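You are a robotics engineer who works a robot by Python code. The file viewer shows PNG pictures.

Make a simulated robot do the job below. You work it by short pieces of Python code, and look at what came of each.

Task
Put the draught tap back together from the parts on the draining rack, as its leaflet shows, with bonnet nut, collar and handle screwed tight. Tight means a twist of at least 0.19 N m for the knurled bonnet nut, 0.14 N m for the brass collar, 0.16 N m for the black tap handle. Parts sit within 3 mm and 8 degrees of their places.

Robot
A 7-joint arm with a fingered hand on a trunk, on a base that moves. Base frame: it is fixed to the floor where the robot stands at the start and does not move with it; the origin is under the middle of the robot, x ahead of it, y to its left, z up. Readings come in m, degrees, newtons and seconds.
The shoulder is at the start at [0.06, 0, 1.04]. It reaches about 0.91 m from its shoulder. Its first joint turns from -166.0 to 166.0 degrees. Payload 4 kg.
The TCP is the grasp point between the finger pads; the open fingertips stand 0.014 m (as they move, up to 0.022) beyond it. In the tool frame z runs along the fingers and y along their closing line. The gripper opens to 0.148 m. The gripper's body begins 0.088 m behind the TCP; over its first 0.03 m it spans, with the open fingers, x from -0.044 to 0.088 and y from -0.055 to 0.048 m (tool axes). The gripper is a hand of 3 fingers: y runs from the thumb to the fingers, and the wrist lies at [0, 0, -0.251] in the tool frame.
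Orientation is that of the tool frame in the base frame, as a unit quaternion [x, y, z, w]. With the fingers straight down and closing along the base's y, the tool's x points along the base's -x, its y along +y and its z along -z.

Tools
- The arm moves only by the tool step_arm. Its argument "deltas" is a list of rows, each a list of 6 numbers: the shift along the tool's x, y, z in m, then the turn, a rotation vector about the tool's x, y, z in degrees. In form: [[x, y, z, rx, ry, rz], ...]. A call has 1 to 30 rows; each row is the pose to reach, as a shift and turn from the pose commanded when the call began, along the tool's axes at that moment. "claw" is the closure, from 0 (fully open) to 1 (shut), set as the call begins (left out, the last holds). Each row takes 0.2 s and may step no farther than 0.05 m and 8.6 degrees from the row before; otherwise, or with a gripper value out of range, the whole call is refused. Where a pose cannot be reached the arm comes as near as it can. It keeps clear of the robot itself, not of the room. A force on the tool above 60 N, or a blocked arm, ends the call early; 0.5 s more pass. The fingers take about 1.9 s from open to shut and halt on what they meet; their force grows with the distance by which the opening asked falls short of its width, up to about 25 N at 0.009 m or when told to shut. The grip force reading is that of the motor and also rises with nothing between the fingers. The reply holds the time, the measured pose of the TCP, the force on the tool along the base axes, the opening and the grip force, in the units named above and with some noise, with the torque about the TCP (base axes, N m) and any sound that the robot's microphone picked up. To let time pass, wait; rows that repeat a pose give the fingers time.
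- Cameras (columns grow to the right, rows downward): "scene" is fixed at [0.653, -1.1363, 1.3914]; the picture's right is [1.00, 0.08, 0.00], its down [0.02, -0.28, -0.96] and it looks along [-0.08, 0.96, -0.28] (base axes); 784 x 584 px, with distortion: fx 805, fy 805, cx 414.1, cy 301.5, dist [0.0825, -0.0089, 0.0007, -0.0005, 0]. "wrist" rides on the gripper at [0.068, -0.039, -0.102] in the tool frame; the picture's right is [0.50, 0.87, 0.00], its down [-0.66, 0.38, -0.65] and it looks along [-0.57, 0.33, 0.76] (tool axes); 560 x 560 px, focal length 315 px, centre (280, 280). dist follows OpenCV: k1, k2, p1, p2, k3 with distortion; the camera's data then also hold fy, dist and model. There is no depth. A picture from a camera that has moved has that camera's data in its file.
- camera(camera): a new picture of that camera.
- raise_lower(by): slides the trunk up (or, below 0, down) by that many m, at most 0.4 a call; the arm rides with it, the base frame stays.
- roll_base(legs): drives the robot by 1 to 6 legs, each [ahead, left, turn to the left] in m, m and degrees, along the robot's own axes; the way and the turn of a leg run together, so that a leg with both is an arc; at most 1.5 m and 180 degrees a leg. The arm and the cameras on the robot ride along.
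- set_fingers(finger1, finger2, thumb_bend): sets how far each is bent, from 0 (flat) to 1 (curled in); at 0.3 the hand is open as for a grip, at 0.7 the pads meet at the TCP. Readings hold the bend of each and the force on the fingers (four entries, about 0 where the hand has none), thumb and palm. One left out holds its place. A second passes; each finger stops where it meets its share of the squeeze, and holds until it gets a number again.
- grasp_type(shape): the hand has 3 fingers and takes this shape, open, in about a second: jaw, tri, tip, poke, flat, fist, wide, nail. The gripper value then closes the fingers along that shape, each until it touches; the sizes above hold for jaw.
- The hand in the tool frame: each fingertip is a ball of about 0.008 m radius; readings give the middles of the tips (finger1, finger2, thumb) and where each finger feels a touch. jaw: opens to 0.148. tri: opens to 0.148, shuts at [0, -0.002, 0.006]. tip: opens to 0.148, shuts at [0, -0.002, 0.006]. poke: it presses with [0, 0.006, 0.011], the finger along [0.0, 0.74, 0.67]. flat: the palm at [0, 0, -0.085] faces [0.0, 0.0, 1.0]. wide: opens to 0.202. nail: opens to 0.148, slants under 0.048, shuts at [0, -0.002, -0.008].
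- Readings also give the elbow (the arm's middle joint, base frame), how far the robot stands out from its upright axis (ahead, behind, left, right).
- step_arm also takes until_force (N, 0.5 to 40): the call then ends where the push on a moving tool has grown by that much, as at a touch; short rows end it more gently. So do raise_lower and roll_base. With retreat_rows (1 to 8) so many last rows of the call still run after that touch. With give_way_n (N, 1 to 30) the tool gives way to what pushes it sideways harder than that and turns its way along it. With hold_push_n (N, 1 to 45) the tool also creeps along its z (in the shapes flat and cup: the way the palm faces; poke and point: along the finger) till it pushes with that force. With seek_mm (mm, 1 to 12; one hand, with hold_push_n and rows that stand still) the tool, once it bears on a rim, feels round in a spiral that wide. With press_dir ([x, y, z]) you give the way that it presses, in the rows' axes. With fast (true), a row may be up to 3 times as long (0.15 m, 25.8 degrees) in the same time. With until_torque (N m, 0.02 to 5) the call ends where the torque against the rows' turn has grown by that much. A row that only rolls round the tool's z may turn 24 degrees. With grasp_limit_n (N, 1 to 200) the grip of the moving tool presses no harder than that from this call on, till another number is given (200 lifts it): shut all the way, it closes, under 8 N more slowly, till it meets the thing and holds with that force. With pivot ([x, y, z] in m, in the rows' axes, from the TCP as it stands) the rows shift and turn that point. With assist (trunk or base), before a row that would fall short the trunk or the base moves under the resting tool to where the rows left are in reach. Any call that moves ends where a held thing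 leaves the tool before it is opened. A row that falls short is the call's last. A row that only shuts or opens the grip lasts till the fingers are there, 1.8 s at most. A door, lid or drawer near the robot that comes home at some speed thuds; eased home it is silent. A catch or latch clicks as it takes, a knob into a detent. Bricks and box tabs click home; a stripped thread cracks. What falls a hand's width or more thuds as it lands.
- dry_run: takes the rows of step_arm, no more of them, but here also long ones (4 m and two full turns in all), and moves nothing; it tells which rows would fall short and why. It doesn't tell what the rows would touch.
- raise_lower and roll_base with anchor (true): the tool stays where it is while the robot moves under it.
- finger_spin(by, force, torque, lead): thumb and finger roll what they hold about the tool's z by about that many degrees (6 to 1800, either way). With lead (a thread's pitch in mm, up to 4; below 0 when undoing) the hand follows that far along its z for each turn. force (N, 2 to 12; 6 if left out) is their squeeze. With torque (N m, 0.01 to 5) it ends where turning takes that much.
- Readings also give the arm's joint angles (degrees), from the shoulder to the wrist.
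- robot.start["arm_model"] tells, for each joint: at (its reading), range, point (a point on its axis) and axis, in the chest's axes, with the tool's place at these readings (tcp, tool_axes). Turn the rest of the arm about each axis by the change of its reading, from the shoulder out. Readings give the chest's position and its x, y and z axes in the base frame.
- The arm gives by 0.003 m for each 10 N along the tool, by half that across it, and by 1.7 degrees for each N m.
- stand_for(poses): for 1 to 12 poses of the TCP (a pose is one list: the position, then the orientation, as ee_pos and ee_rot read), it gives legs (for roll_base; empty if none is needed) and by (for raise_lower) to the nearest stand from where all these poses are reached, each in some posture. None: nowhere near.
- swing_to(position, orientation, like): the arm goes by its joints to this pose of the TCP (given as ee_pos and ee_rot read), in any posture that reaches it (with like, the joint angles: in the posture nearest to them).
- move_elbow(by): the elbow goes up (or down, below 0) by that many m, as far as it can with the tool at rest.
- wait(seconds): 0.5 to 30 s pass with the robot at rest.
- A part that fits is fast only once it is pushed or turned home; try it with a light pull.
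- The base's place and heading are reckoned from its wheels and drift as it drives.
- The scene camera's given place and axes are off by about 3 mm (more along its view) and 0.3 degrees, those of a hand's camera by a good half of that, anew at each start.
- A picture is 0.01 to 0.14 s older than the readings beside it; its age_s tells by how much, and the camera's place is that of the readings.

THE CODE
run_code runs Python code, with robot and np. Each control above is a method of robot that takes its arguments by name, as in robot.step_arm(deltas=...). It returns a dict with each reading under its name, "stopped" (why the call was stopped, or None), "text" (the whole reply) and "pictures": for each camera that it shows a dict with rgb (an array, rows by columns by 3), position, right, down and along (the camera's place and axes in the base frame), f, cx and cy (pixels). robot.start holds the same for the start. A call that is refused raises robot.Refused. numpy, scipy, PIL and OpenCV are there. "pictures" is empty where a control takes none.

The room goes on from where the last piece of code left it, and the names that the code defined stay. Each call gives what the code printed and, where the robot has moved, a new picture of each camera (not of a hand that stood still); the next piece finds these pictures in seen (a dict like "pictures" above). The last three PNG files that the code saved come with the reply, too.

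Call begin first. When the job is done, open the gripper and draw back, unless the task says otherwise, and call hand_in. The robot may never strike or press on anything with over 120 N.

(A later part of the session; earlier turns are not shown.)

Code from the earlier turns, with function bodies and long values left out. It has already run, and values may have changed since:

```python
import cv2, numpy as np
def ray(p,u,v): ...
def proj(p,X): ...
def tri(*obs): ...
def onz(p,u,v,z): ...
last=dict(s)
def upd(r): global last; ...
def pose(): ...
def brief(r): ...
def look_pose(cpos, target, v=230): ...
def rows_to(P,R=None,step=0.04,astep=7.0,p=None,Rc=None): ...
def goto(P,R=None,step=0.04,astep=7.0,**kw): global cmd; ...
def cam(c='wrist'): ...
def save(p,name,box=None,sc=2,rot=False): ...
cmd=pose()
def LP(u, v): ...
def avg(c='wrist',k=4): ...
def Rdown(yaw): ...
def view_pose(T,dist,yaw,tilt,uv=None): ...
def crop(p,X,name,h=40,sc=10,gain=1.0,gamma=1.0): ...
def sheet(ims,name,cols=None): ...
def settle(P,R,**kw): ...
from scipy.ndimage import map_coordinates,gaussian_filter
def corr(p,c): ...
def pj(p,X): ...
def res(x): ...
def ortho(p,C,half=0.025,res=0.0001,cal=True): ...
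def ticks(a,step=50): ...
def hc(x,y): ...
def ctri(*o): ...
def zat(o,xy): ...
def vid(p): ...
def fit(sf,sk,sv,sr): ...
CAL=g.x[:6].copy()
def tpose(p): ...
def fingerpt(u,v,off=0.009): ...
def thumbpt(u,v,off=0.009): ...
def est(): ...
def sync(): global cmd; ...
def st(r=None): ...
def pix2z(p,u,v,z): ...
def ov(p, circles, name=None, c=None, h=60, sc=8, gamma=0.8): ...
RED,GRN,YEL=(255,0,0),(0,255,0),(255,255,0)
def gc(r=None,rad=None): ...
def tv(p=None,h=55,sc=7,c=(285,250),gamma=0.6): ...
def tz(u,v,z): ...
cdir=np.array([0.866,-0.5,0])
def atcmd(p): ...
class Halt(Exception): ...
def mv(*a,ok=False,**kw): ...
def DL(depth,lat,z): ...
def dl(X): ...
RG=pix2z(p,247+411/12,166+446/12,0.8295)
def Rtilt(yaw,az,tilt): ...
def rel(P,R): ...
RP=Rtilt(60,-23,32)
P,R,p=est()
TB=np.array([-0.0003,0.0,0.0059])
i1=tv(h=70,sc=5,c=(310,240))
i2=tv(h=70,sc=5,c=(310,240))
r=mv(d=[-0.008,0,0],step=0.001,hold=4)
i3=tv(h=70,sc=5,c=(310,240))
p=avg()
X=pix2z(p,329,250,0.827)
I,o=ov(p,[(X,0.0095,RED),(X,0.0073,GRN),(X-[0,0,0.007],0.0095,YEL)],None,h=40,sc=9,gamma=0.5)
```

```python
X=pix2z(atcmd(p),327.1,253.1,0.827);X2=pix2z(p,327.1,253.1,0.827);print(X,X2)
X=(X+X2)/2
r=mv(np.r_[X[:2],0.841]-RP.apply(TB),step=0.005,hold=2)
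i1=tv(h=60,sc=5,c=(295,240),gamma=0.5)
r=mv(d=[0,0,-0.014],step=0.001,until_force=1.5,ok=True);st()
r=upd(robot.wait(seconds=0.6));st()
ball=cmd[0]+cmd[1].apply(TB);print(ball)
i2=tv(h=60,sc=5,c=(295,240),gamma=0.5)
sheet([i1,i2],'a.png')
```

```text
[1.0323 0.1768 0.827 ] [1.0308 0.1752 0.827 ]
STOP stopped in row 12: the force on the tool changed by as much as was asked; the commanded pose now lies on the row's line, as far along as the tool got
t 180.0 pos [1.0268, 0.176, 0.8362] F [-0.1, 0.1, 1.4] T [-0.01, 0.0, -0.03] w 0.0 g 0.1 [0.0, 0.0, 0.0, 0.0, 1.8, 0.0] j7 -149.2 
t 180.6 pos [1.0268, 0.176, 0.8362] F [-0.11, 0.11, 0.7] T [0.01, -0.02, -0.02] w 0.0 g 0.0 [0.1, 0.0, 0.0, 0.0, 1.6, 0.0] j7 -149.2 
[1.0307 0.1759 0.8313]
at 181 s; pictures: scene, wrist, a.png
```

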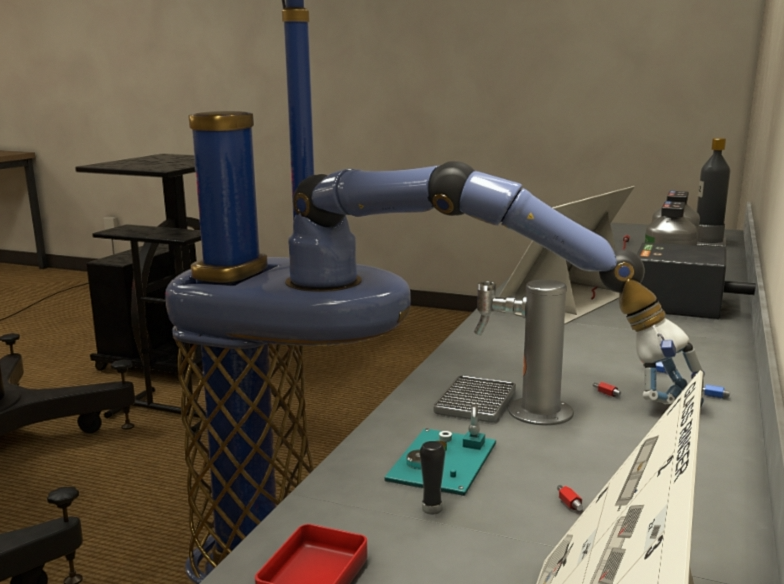

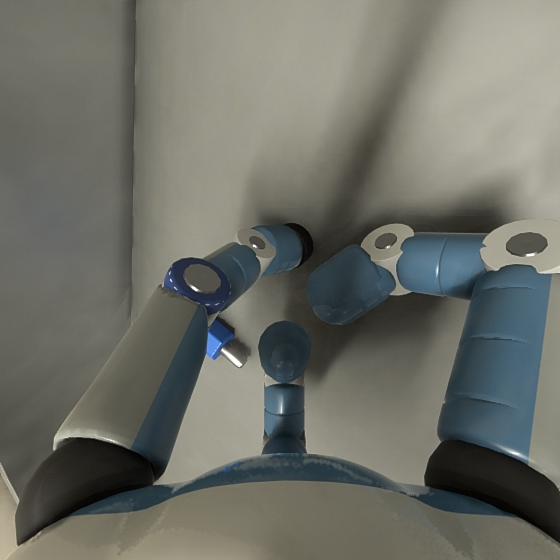

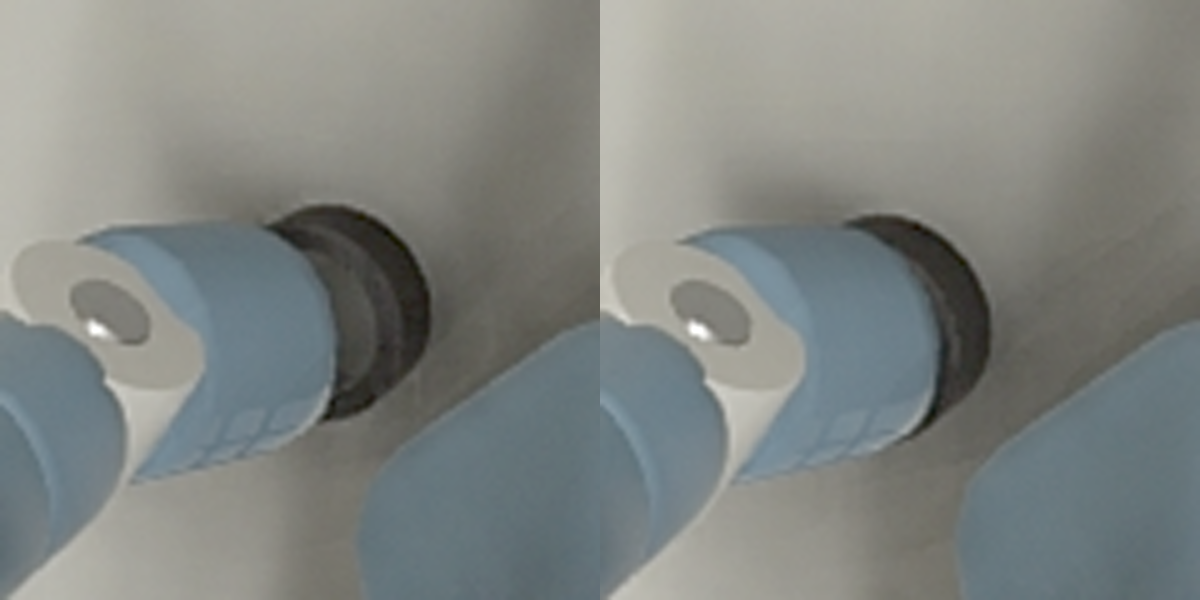

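```python
print(dl(ball))
zb=ball[2]+0.0003
ims=[]
for dep,lat,tilt in[(0.50,0.23,28),(0.465,0.275,23)]:
    R=Rtilt(60,-23,tilt)
    r=mv(DL(dep,lat,zb)-R.apply(TB),R,step=0.004,hold=2);st();print(r['elbow'],r['joint angles'])
    ims.append(tv(h=60,sc=5,c=(295,240),gamma=0.5))
sheet(ims,'a.png')
```

```text
(0.519, 0.204)
t 183.1 pos [1.0162, 0.206, 0.8377] F [-0.02, -0.21, 0.53] T [0.0, 0.0, -0.01] w 0.0 g 0.1 [0.0, 0.0, 0.1, 0.0, 0.9, 0.1] j7 -147.7 
[0.6159, 0.3052, 1.1928] [20.0, 72.3, 30.9, 54.8, -47.4, 34.2, -147.7]
t 186.9 pos [0.9945, 0.2609, 0.8377] F [0.74, -0.98, 1.96] T [-0.03, 0.01, -0.02] w 0.0 g 0.1 [0.0, 0.0, 0.2, 0.0, 2.8, 0.1] j7 -141.7 
[0.6166, 0.322, 1.2148] [17.3, 67.7, 29.6, 62.9, -46.7, 36.5, -141.7]
at 187 s; pictures: scene, wrist, a.png
```

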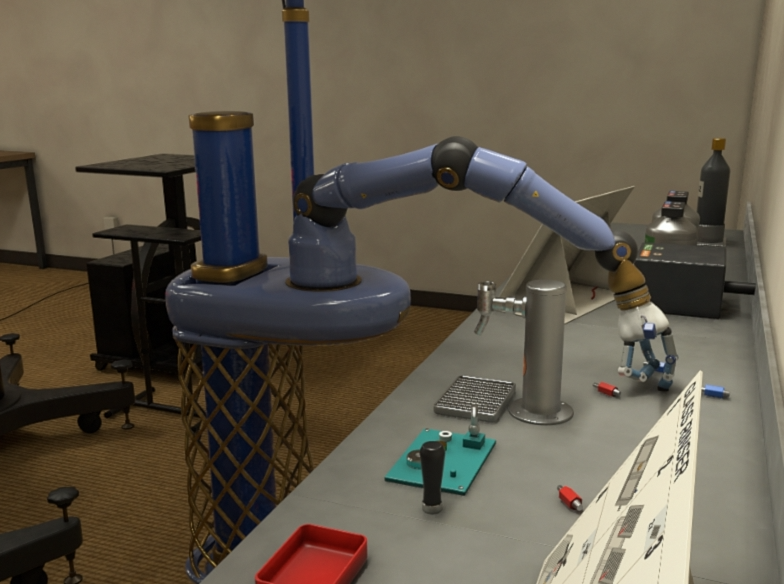

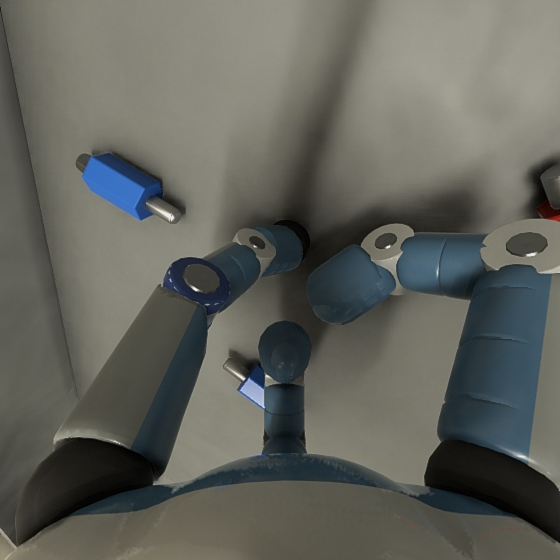

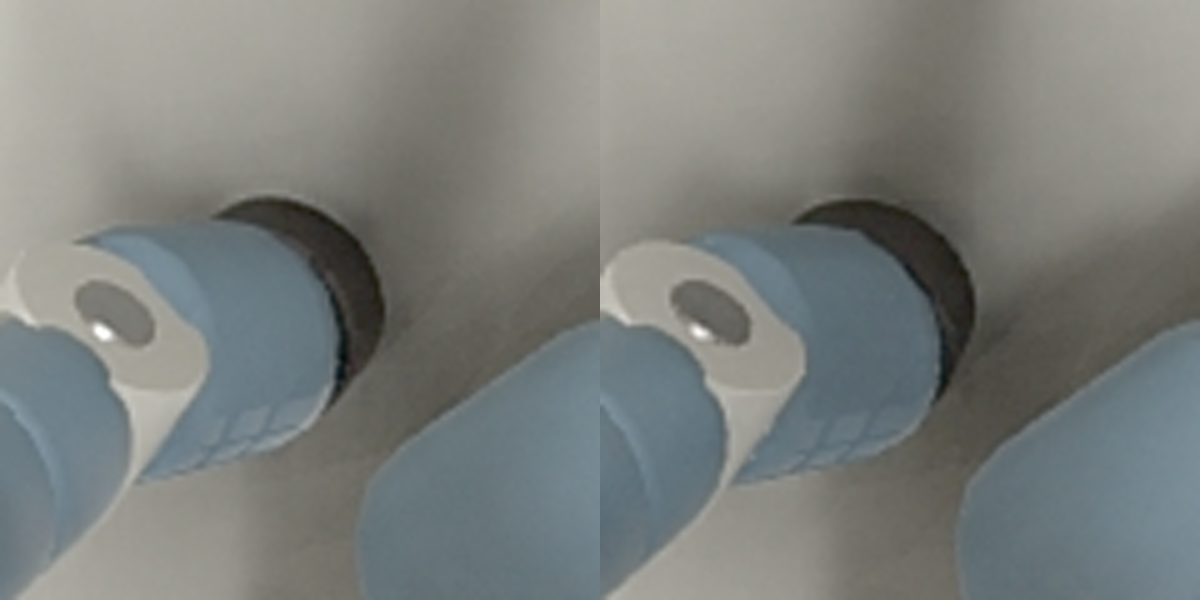

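```python
ims=[]
for dep,lat,tilt in[(0.41,0.30,18),(0.33,0.303,15),(0.265,0.31,15),(0.20,0.31,15)]:
    fz=last['finger forces'][4]
    zb+=np.clip((fz-1.2)*0.00025,-0.0003,0.0008)
    R=Rtilt(60,-23,tilt)
    r=mv(DL(dep,lat,zb)-R.apply(TB),R,step=0.005,hold=2);st()
    ims.append(tv(h=60,sc=4,c=(295,240),gamma=0.5))
r=mv(d=[0,0,0.008],step=0.002)
r=mv(d=[0,0,0.06],step=0.015,hold=2);st()
sheet(ims,'a.png')
```

```text
t 189.8 pos [0.9494, 0.2989, 0.8394] F [-0.46, 0.18, -0.13] T [0.03, 0.05, 0.03] w 0.0 g 0.0 [0.0, 0.1, 0.0, 0.1, 3.1, 0.0] j7 -136.6 
t 193.7 pos [0.8733, 0.3224, 0.8388] F [-0.53, -0.25, 0.17] T [0.01, -0.02, 0.0] w 0.0 g 0.0 [0.0, 0.0, 0.1, 0.0, 1.5, 0.0] j7 -129.5 
t 197.2 pos [0.8124, 0.3467, 0.8388] F [0.65, -0.17, 1.04] T [0.01, 0.01, 0.03] w 0.0 g 0.1 [0.1, 0.0, 0.1, 0.0, 1.5, 0.0] j7 -120.1 
t 200.5 pos [0.7478, 0.3645, 0.8388] F [0.03, 0.05, 0.05] T [0.0, 0.02, -0.03] w 0.0 g 0.1 [0.0, 0.1, 0.0, 0.0, 0.9, 0.1] j7 -109.8 
t 203.1 pos [0.7498, 0.3649, 0.9075] F [0.05, -0.03, 0.36] T [0.03, 0.01, 0.0] w 0.0 g 0.0 [0.0, 0.0, 0.0, 0.0, 0.8, 0.0] j7 -124.1
at 203 s; pictures: scene, wrist, a.png
```

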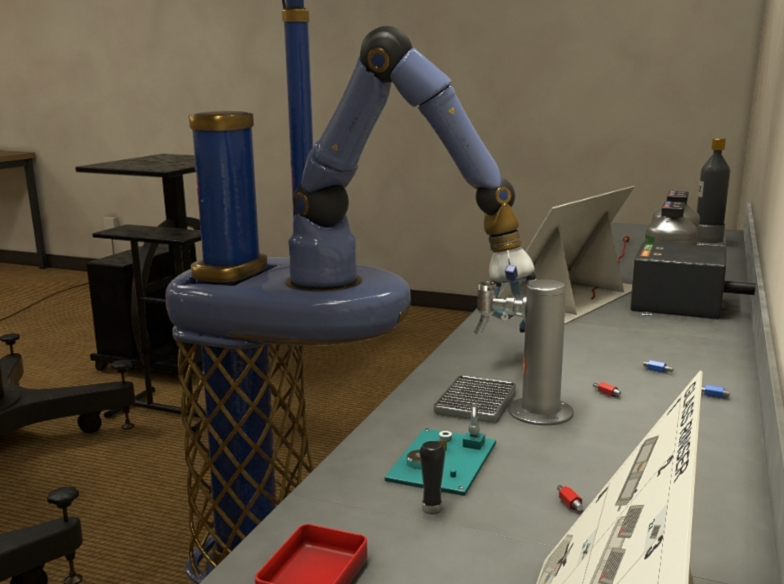

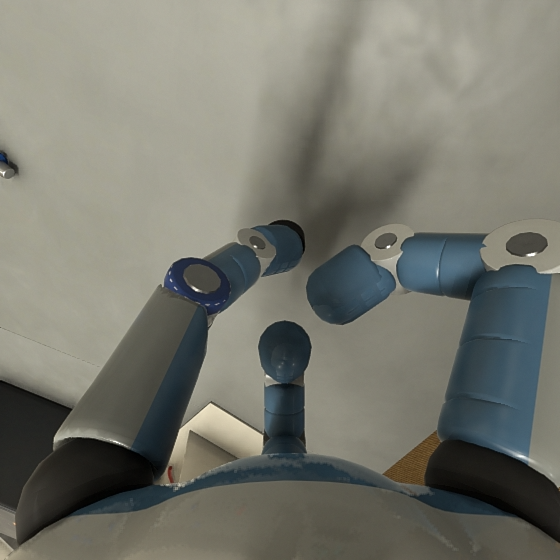

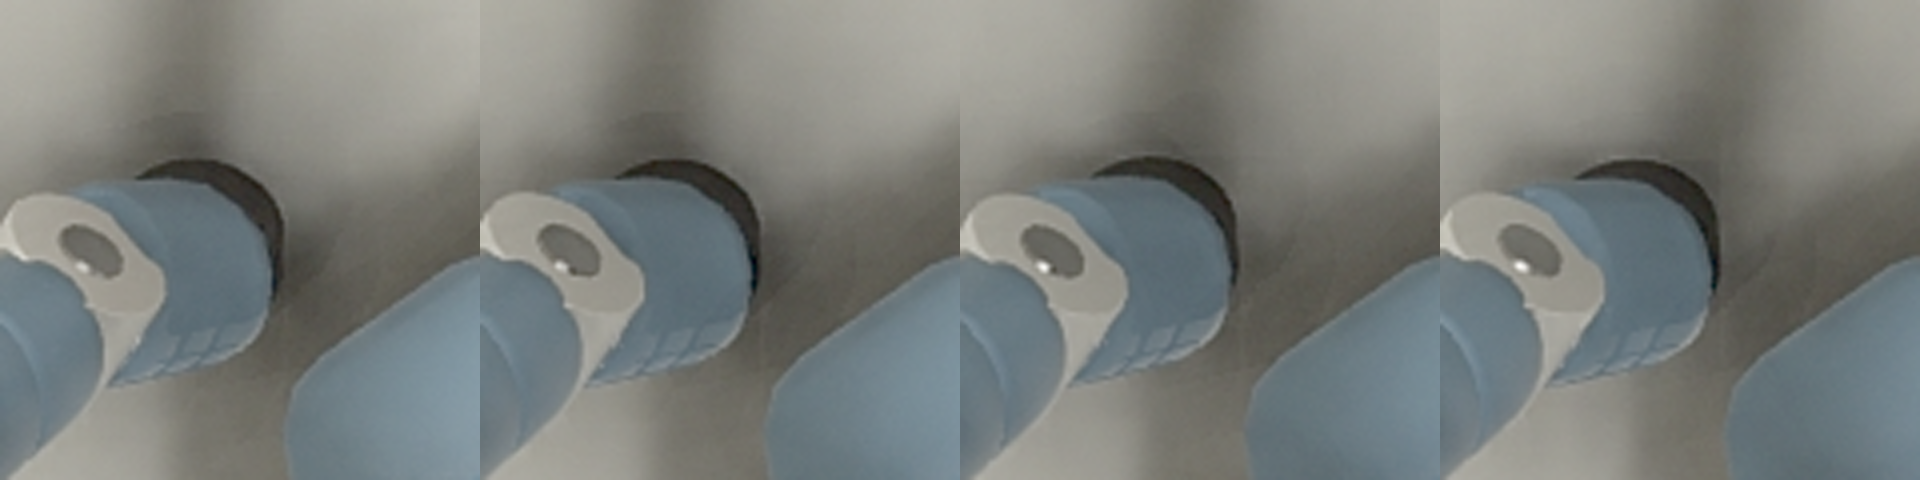

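```python
def ballto(z,R,dep=0.20,lat=0.31,**kw): return mv(DL(dep,lat,z)-R.apply(TB),R,**kw)
r=ballto(zb+0.002,Rtilt(60,-23,15),step=0.01,hold=3);st()
ims=[tv(h=60,sc=4,c=(295,240),gamma=0.5)]
for tilt in(5,-8):
    r=ballto(zb+0.002,Rtilt(60,-23,tilt),astep=2,hold=2);st()
    ims.append(tv(h=60,sc=4,c=(295,240),gamma=0.5))
sheet(ims,'a.png')
```

```text
t 205.2 pos [0.7489, 0.3637, 0.842] F [-0.07, -0.55, 0.11] T [0.03, 0.03, -0.02] w 0.0 g 0.0 [0.0, 0.0, 0.0, 0.0, 0.7, 0.0] j7 -109.4 
t 206.9 pos [0.7501, 0.3639, 0.8426] F [-0.19, -0.26, -0.36] T [-0.01, -0.02, 0.01] w 0.0 g 0.1 [0.0, 0.0, 0.1, 0.1, 0.1, 0.0] j7 -127.6 
t 208.8 pos [0.7519, 0.3638, 0.8411] F [0.04, -0.07, 0.0] T [-0.06, 0.03, 0.0] w 0.0 g 0.2 [0.1, 0.0, 0.1, 0.0, 0.1, 0.1] j7 -138.8
at 209 s; pictures: scene, wrist, a.png
```

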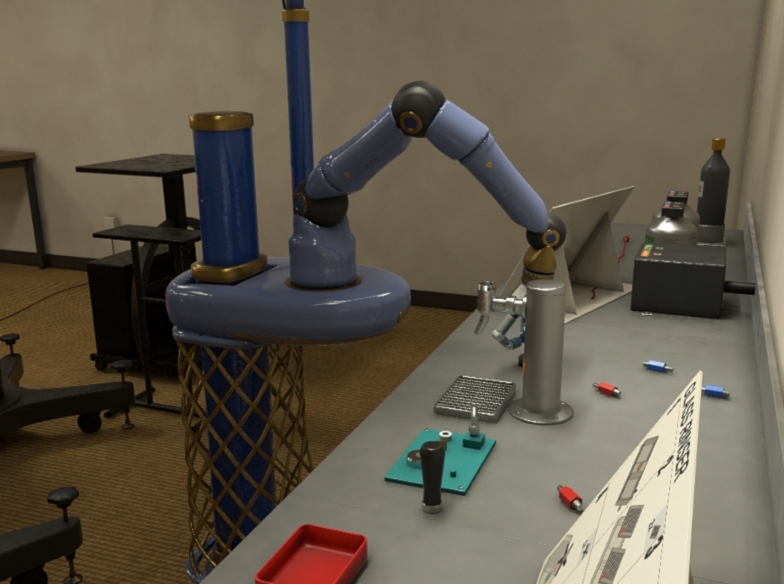

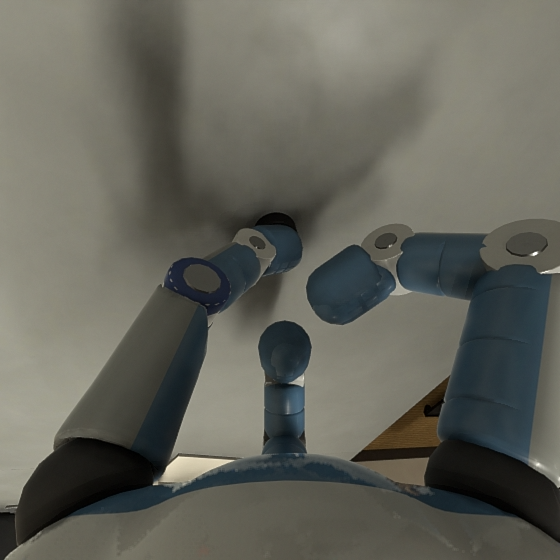

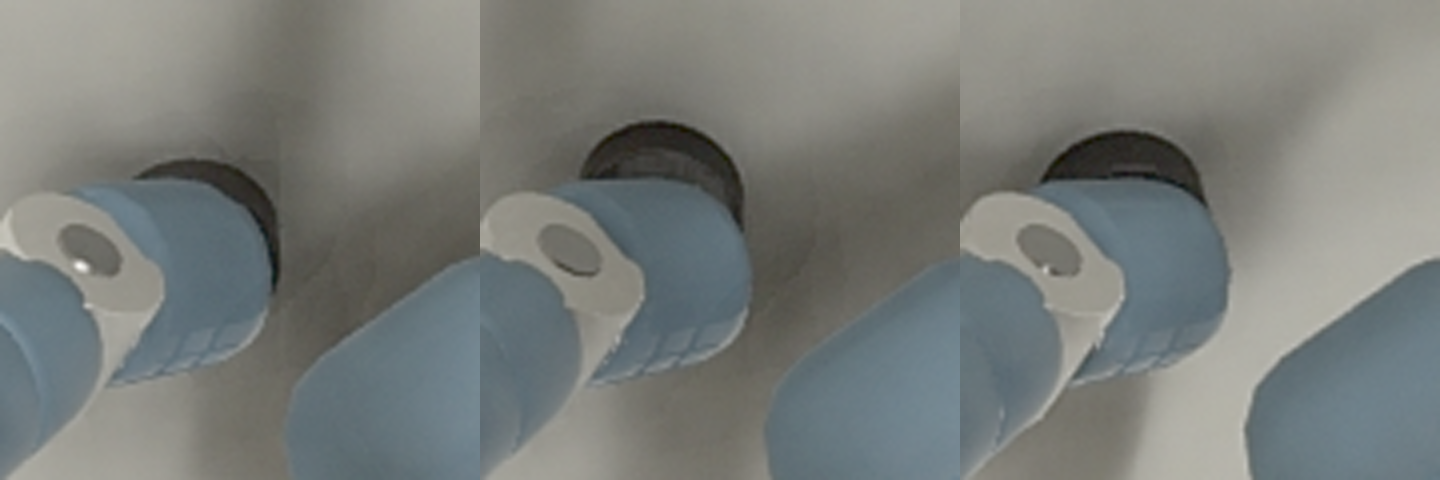

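```python
r=mv(d=[0,0,0.012],step=0.003,hold=2);i1=tv(h=60,sc=5,c=(295,220),gamma=0.5)
r=mv(d=[0,0,0.06],step=0.02)
r=mv(DL(0.14,0.33,1.16),Rdown(-60),hold=1);st()
r=upd(robot.grasp_type(shape='tip'))
r=upd(robot.roll_base(legs=[[-0.05,0,0],[0,-0.29,0]]));print(r['stopped'],r['robot x, y, heading'],dl(np.r_[r['robot x, y, heading'][:2],0]))
sync();print(cmd[0],r['joint angles'],r['chest position'])
i1.save('a.png')
```

```text
t 215.5 pos [0.6993, 0.3978, 1.161] F [-0.1, 0.0, -0.1] T [0.01, 0.02, -0.01] w 0.0 g 0.2 [0.0, 0.0, 0.0, 0.0, 0.0, 0.0] j7 -41.4 
None [0.154, 0.2369, -15.5] (-0.341, 0.028)
[0.5763 0.1388 1.1613] [26.9, 2.8, 30.5, 101.5, -1.5, 76.1, -41.6] [0.1555, 0.2397, 1.1191]
at 219 s; pictures: scene, wrist, a.png
```

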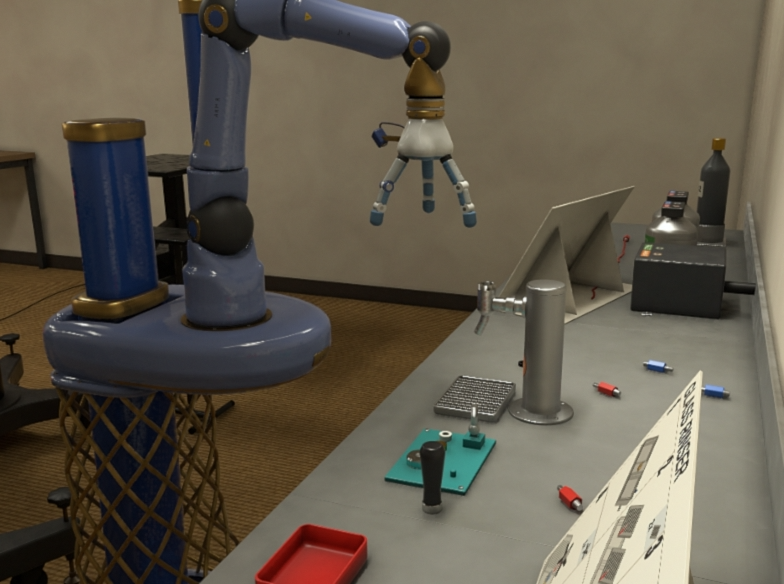

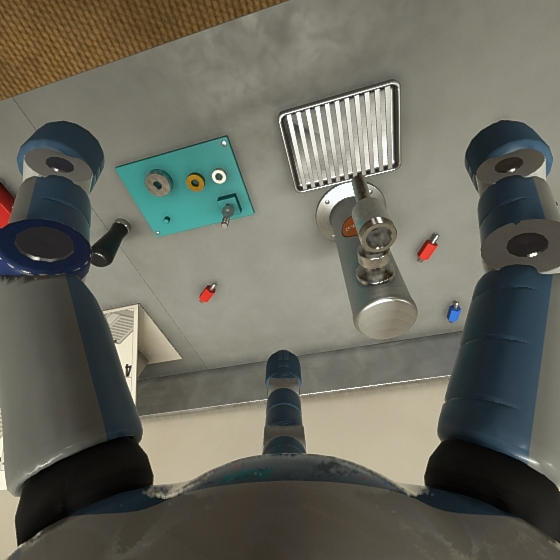

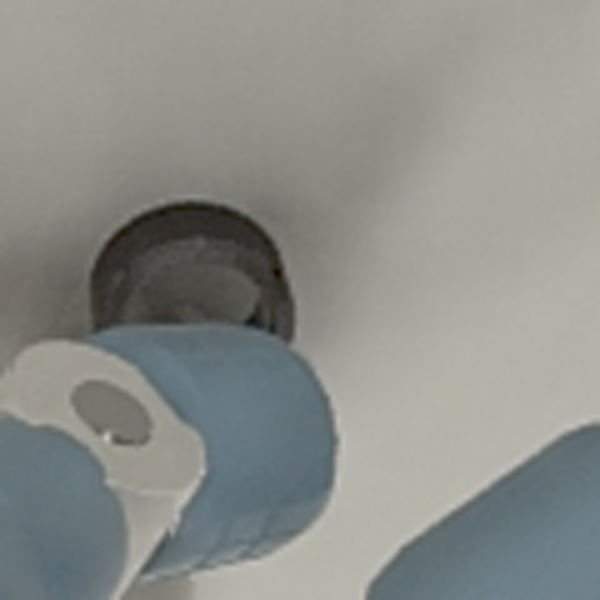

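```python
p=cam();T0=pix2z(p,379,238,1.036);print(T0)
def circfit(p,C,radii,search=0.003,res=0.0001,mask=None):
    half=max(radii)+search+0.002
    a=ortho(p,C,half,res).astype(float);gimg=gaussian_filter(np.log(a.mean(2)+15),3)
    gy,gx=np.gradient(gimg);h=a.shape[0]/2-0.5
    t=np.linspace(0,2*np.pi,90,endpoint=False)
    if mask is not None: t=t[mask(t)]
    def score(dx,dy):
        s_=0
        for rr in radii:
            x=h+(dx+rr*np.cos(t))/res;y=h-(dy+rr*np.sin(t))/res
            gr=map_coordinates(gx,[y,x],order=1)*np.cos(t)-map_coordinates(gy,[y,x],order=1)*np.sin(t)
            s_+=np.sqrt(np.abs(gr)+1e-4).mean()
        return s_
    gs=np.arange(-search,search+1e-9,0.0003);best=max((score(x,y),x,y) for x in gs for y in gs)
    gs=np.arange(-0.0003,0.00031,0.0001);best=max((score(best[1]+x,best[2]+y),best[1]+x,best[2]+y) for x in gs for y in gs)
    return np.array(C)+[best[1],best[2],0]
TV=[];ims=[]
for yaw in(-20,-110,-200):
    r=mv(T0+[0,0,0.045],Rdown(yaw),hold=3)
    p=avg(k=3);q=atcmd(p);c1=circfit(q,T0,[0.0108,0.0149],0.004)
    print(yaw,c1,tpose(p)[0]-cmd[0],np.array(r['ee_pos'])-cmd[0],np.degrees((cmd[1].inv()*tpose(p)[1]).as_rotvec()))
    TV.append((q,c1));ims.append(ov(q,[(c1,0.0108,RED),(c1,0.0149,GRN)],None,h=40,sc=7)[0])
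sheet(ims,'a.png')
print(ctri(*[(q,*pj(corr(q,CAL),c)[0]) for q,c in TV]))
```

```text
[0.6787 0.1754 1.036 ]
-20 [0.6784 0.1754 1.036 ] [0.0018 0.0012 0.0006] [ 0.0005  0.0017 -0.0006] [-0.1425 -0.1659 -0.0261]
-110 [0.6787 0.1751 1.036 ] [ 0.0007  0.0007 -0.0001] [ 0.0006 -0.0011 -0.0006] [ 0.1066 -0.1955  0.163 ]
-200 [0.6775 0.1756 1.036 ] [ 0.0006  0.0006 -0.0002] [ 0.0002 -0.0008 -0.0003] [ 0.1195 -0.3483 -0.1293]
(array([0.6782, 0.1755, 1.0368]), [0.0003, 0.0004, 0.0003])
at 228 s; pictures: scene, wrist, a.png
```

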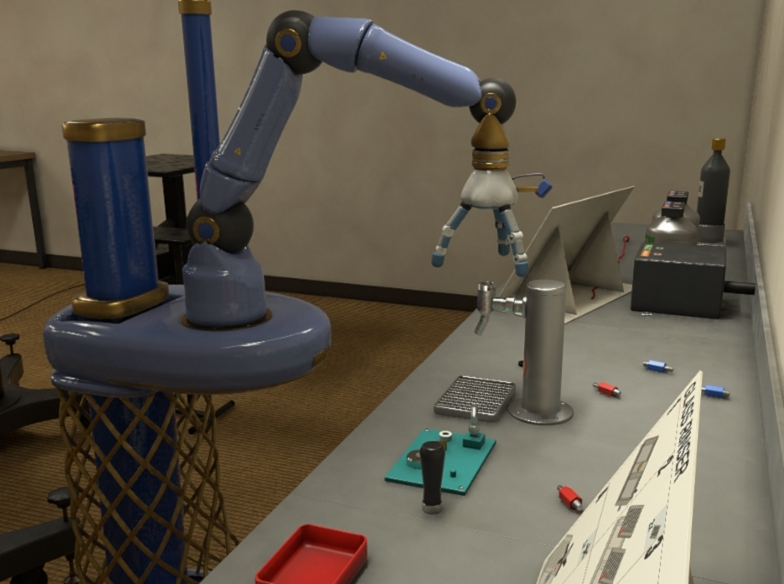

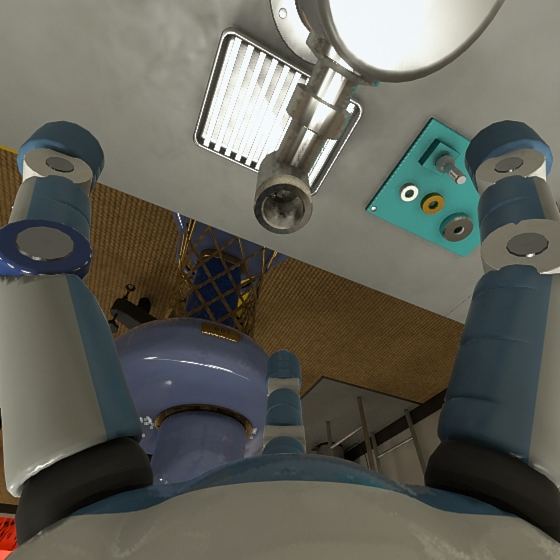

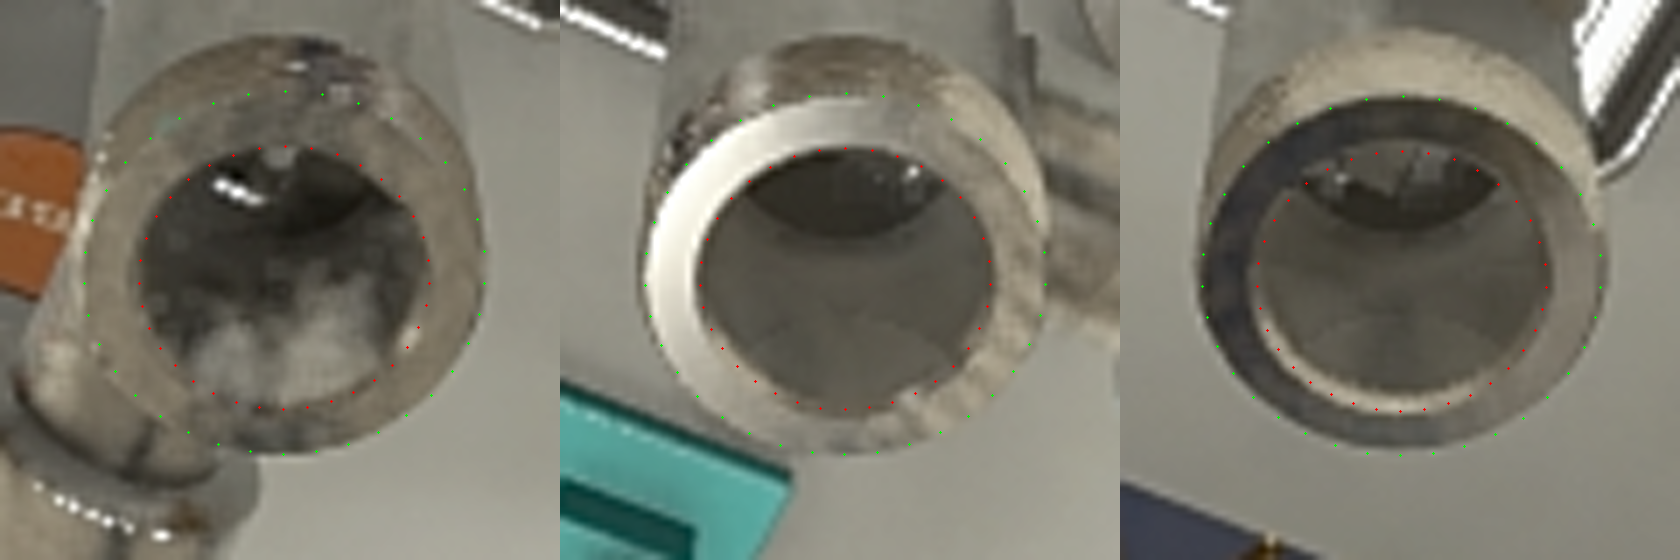

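```python
TAP=np.array([0.6783,0.1753,1.0363])
B=DL(0.20,0.31,0.827)
r=mv(d=[0,0,0.03])
r=mv([B[0],B[1],1.11],Rdown(-70))
r=upd(robot.grasp_type(shape='nail'))
r=mv([B[0],B[1],0.90],claw=0.79,step=0.03,hold=3,grasp_limit_n=5);st()
p1=atcmd(cam());B=circfit(p1,B,[0.0095],0.006);print(B)
r=mv([B[0],B[1],0.845],step=0.015,hold=3);st();print(r['fingertips'])
p=atcmd(avg(k=3))
sheet([ov(x,[(B,0.0095,RED),(B,0.0070,GRN),(B-[0,0,0.007],0.0095,YEL)],None,h=45,sc=8,gamma=0.6)[0] for x in(p1,p)],'a.png')
```

```text
t 236.3 pos [0.7514, 0.3635, 0.9002] F [0.03, -0.05, -0.24] T [0.0, 0.05, -0.02] w 0.0315 g 0.1 [0.0, 0.0, 0.0, 0.1, 0.0, 0.0] j7 9.5 
[0.7529 0.3679 0.827 ]
t 238.0 pos [0.7528, 0.3666, 0.8456] F [-0.28, -0.01, -0.24] T [0.03, 0.01, -0.01] w 0.0308 g 0.2 [0.1, 0.0, 0.1, 0.0, 0.0, 0.0] j7 10.5 
[[0.0204, 0.0116, -0.0073], [-0.0197, 0.0124, -0.0077], [0.0, -0.0231, -0.0086]]
at 238 s; pictures: scene, wrist, a.png
```

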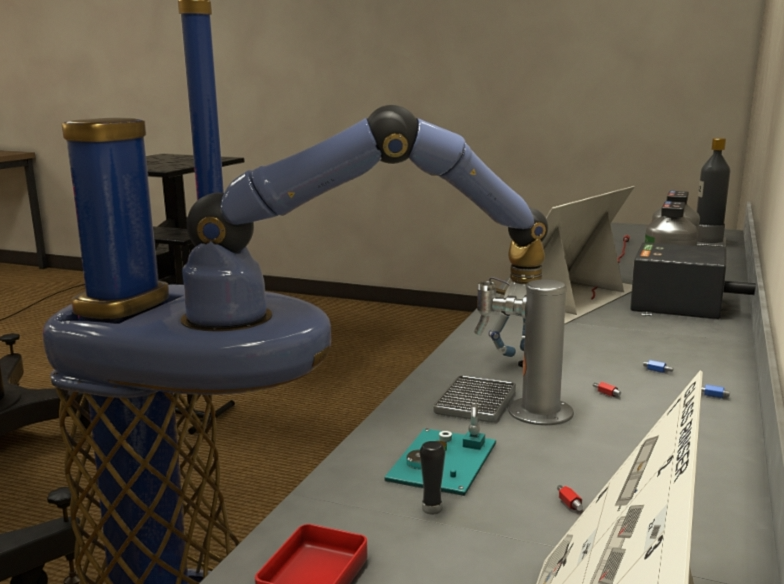

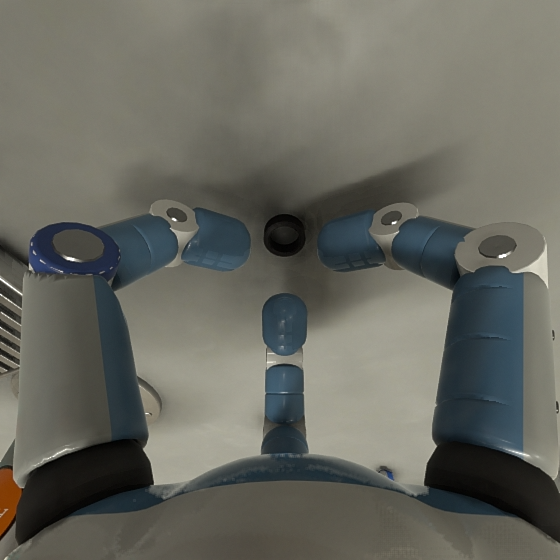

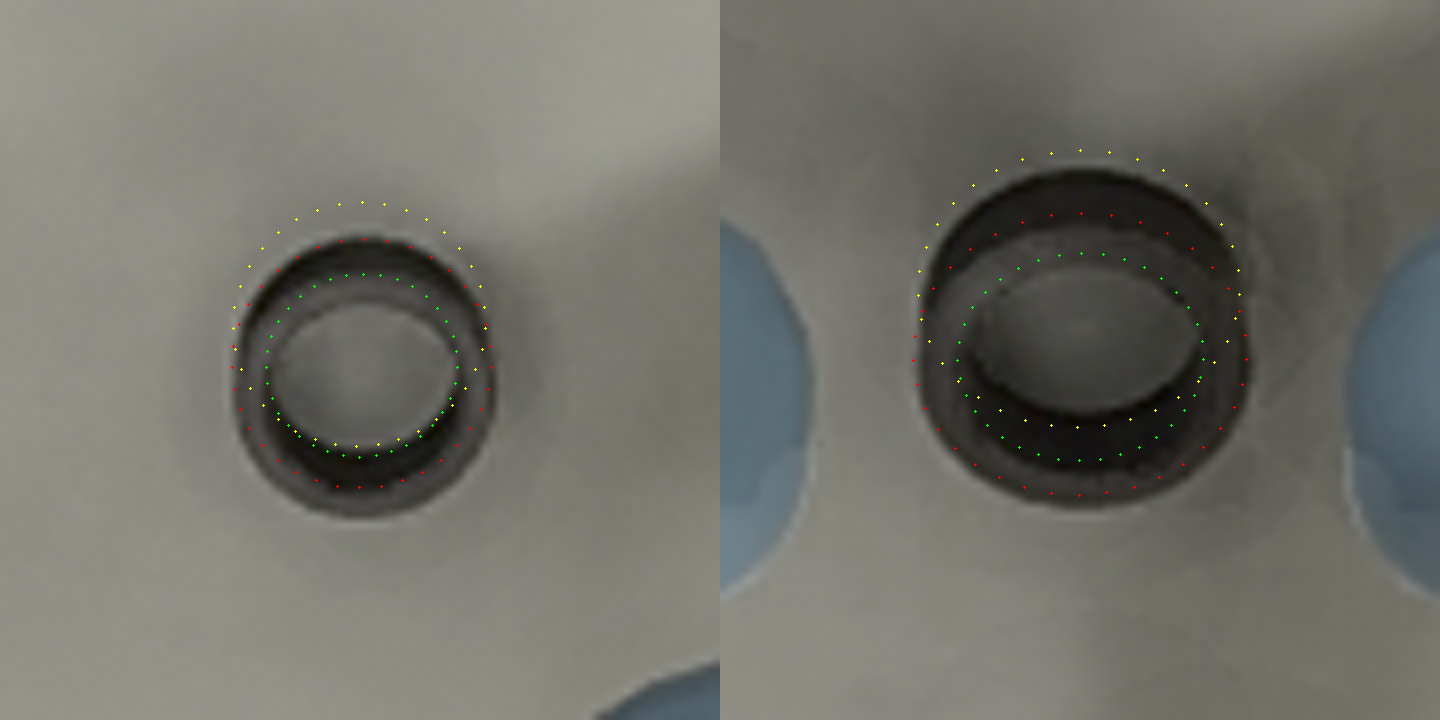

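```python
B=pix2z(p,*(pj(corr(p,CAL),B)[0]+[0.2,1.7]),0.827);print(B)
r=mv([B[0],B[1],0.828],step=0.006,hold=1);st()
r=mv(d=[0,0,-0.012],step=0.001,until_force=3,ok=True);st();print(cmd[0],r['fingertips'])
i0=tv(h=55,sc=6,c=(285,255))
r=mv(hold=5,claw=1.0,grasp_limit_n=5,hold_push_n=3);st();print(r['fingertips'],gc());sync();print(cmd[0])
zgr=cmd[0][2]
i1=tv(h=55,sc=6,c=(285,255))
r=mv(d=[0,0,0.008],step=0.004,hold=3);st();print(r['fingertips'],gc())
sheet([i0,i1,tv(h=55,sc=6,c=(285,255))],'a.png')
```

```text
[0.7536 0.3674 0.827 ]
t 238.9 pos [0.7541, 0.3679, 0.8297] F [0.8, 0.2, 0.2] T [0.01, -0.02, -0.01] w 0.0308 g 0.1 [0.1, 0.0, 0.0, 0.0, 0.0, 0.1] j7 10.7 
STOP stopped in row 12: the force on the tool changed by as much as was asked; the commanded pose now lies on the row's line, as far along as the tool got
t 241.9 pos [0.7549, 0.3678, 0.8198] F [0.2, -0.6, 1.0] T [-0.04, 0.0, 0.03] w 0.0314 g 0.1 [0.2, 1.4, 0.0, 0.0, 0.2, 0.0] j7 10.8 
[0.7547 0.3681 0.8196] [[0.0203, 0.0111, -0.008], [-0.0197, 0.0124, -0.0077], [0.0, -0.0231, -0.0086]]
t 244.1 pos [0.7534, 0.3668, 0.8184] F [-0.17, -0.07, 2.23] T [0.03, 0.04, -0.03] w 0.018 g 4.9 [4.9, 3.2, 0.0, 0.0, 4.7, 0.0] j7 10.8 
[[0.0125, 0.0077, -0.0095], [-0.0127, 0.0062, -0.0097], [0.0, -0.0165, -0.009]] (array([ 0.0004, -0.0014, -0.0094]), np.float64(0.01512914135657293))
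[0.7543 0.3673 0.8185]
t 245.4 pos [0.7535, 0.3676, 0.8264] F [-0.09, 0.13, -0.16] T [-0.01, 0.0, 0.02] w 0.0178 g 5.3 [3.3, 2.8, 0.1, 0.0, 3.2, 0.1] j7 10.7 
[[0.0125, 0.0077, -0.0095], [-0.0127, 0.0062, -0.0097], [0.0, -0.0165, -0.009]] (array([ 0.0004, -0.0014, -0.0094]), np.float64(0.01512914135657293))
at 245 s; pictures: scene, wrist, a.png
```

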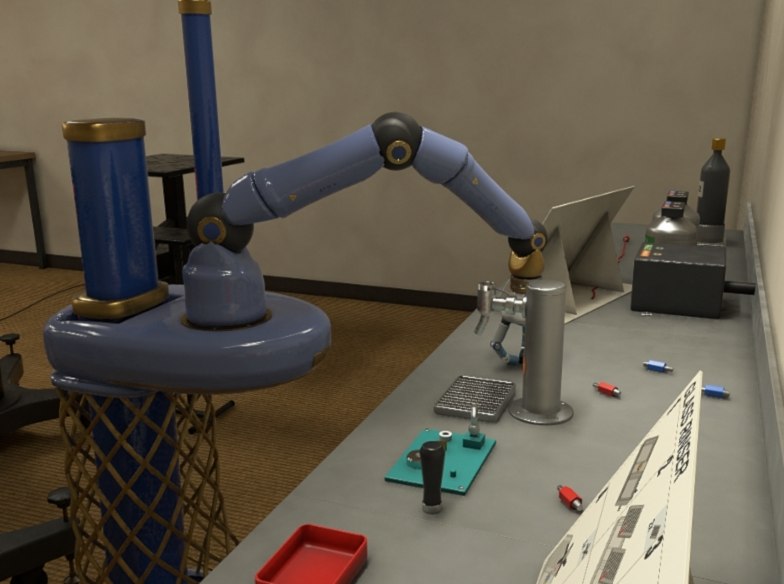

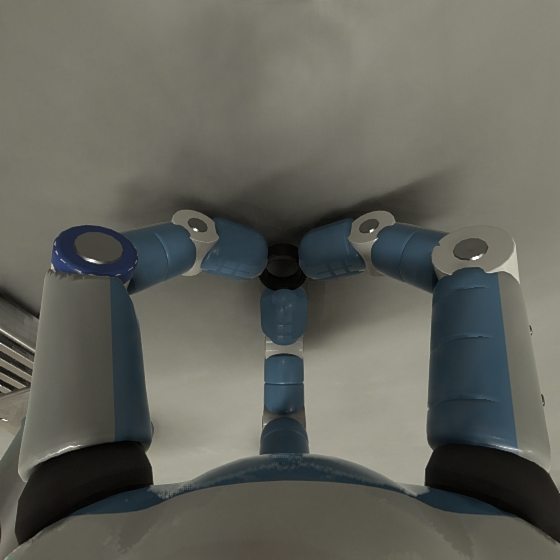

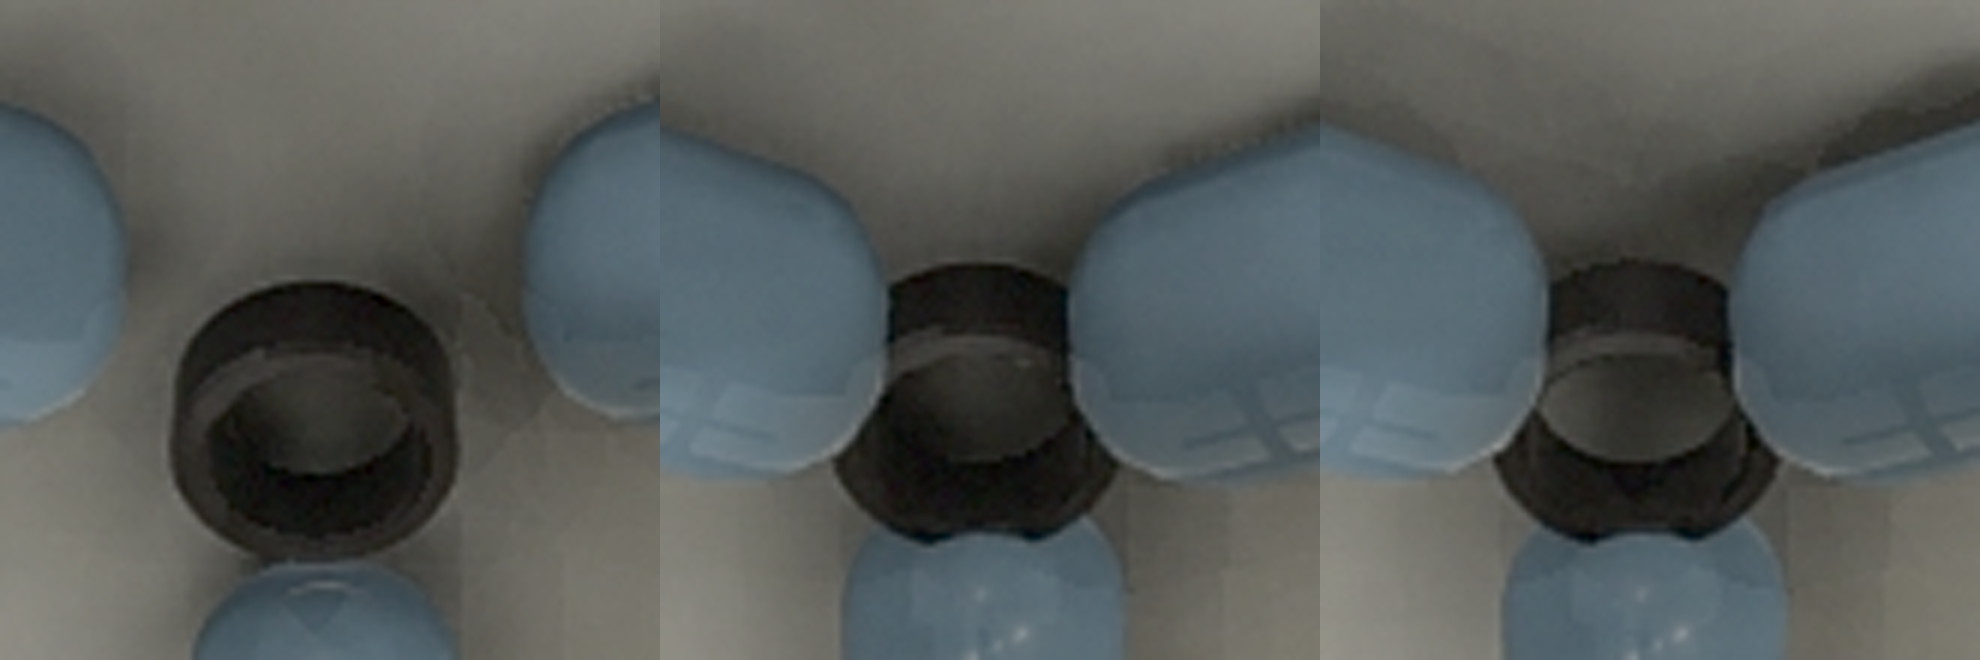

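```python
P0=cmd[0].copy()
ims=[tv(h=40,sc=7,c=(285,262))]
for k in range(2):
    mv(P0+[0.02,0,0.01],Rdown(-90),step=0.02)
    mv(P0+[0,-0.02,0.0],Rdown(-60),step=0.02)
    r=mv(P0,Rdown(-70),step=0.02,hold=3);st();print(r['fingertips'])
    ims.append(tv(h=40,sc=7,c=(285,262)))
sheet(ims,'a.png')
```

```text
t 248.9 pos [0.7526, 0.3664, 0.8262] F [0.24, 0.46, -0.11] T [-0.01, 0.03, 0.0] w 0.0177 g 5.1 [3.2, 2.4, 0.0, 0.1, 3.4, 0.0] j7 10.3 
[[0.0138, 0.0075, -0.0088], [-0.0127, 0.0062, -0.0097], [0.0, -0.0165, -0.009]]
t 252.7 pos [0.7539, 0.368, 0.8259] F [0.03, 0.0, -0.24] T [-0.02, 0.0, 0.02] w 0.0174 g 4.7 [3.4, 2.6, 0.0, 0.1, 3.4, 0.0] j7 10.9 
[[0.0138, 0.0075, -0.0088], [-0.0123, 0.0068, -0.009], [0.0, -0.0165, -0.009]]
at 253 s; pictures: scene, wrist, a.png
```

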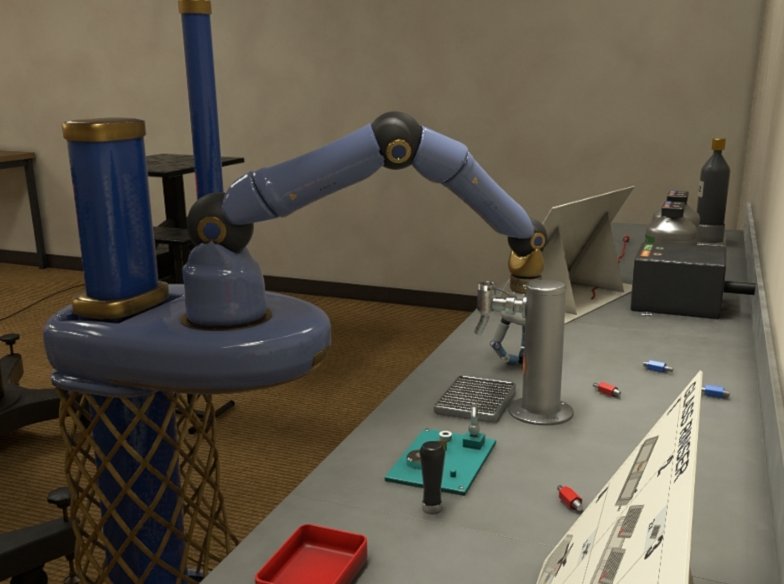

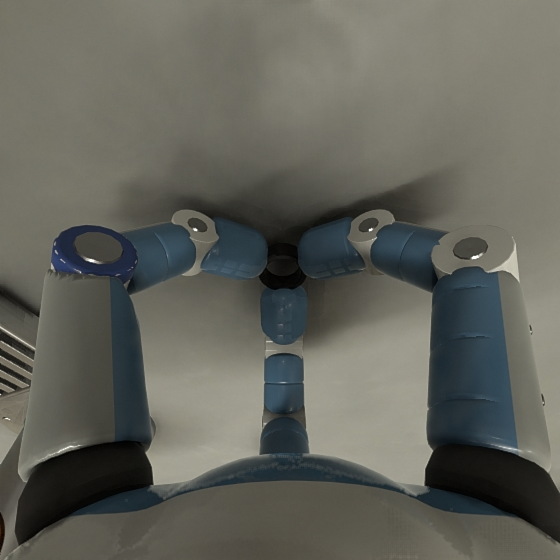

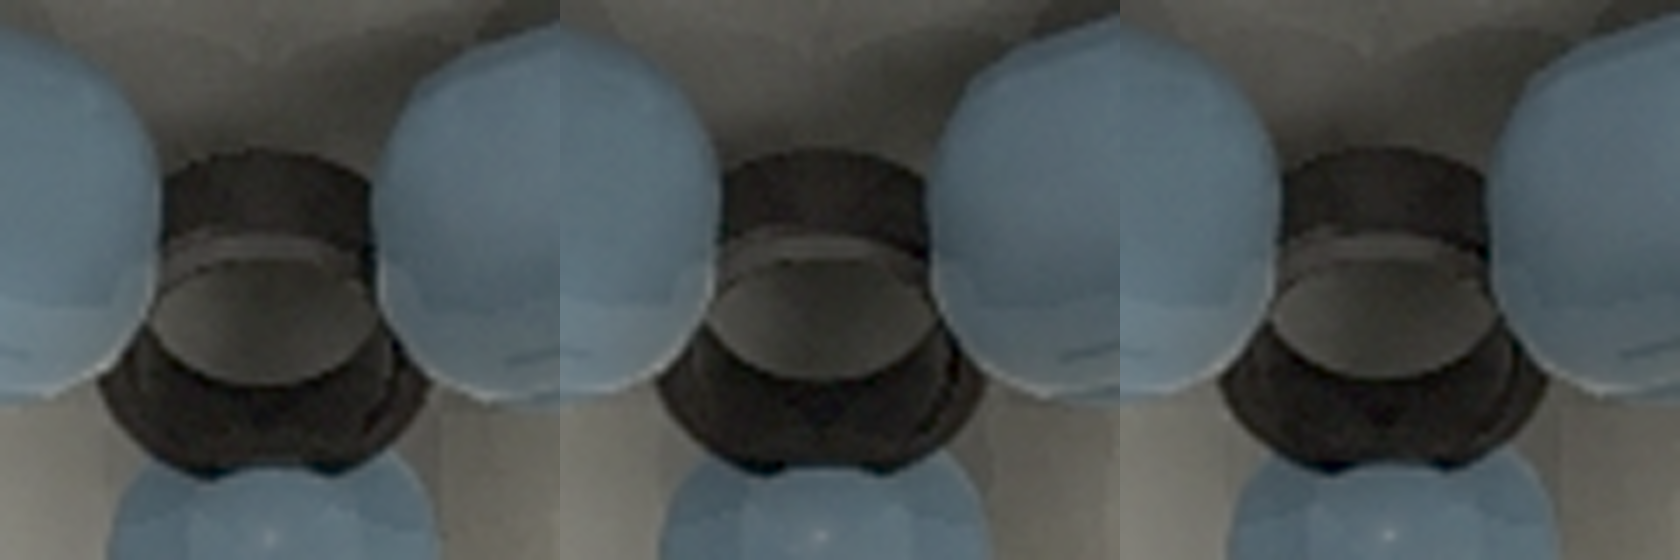

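```python
a=tz(282.9,242.9,-0.0012);b=tz(282.9,222+378/7,-0.0012);print(a-0.0095*cdir,b+0.007*cdir)
off=(a-0.0095*cdir+b+0.007*cdir)/2
Rt=cmd[1]
r=mv([0.73,0.33,1.055],step=0.02)
r=mv(TAP-Rt.apply(off)+[0,0,0.018],step=0.02)
r=mv(TAP-Rt.apply(off)+[0,0,0.006],step=0.004,hold=2);st()
p=cam();print(tpose(p)[0]-cmd[0],np.degrees((cmd[1].inv()*tpose(p)[1]).as_rotvec()))
RC=cmd[0]+Rt.apply(off)
print(ov(atcmd(p),[(TAP,0.0113,RED),(TAP,0.0149,GRN),(RC,0.0095,YEL)],'a.png',c=(285,255),h=50,sc=10,gamma=0.7)[1])
```

```text
[ 0.0003 -0.0011 -0.0012] [ 0.0001 -0.0008 -0.0012]
t 258.9 pos [0.679, 0.1756, 1.0406] F [-0.22, -0.23, 0.06] T [0.01, 0.0, 0.02] w 0.0179 g 4.4 [2.8, 2.0, 0.0, 0.1, 3.0, 0.0] j7 -15.3 
[0.0002 0.0009 0.0005] [ 0.3175 -0.0556  0.1086]
(235, 205)
at 259 s; pictures: scene, wrist, a.png
```

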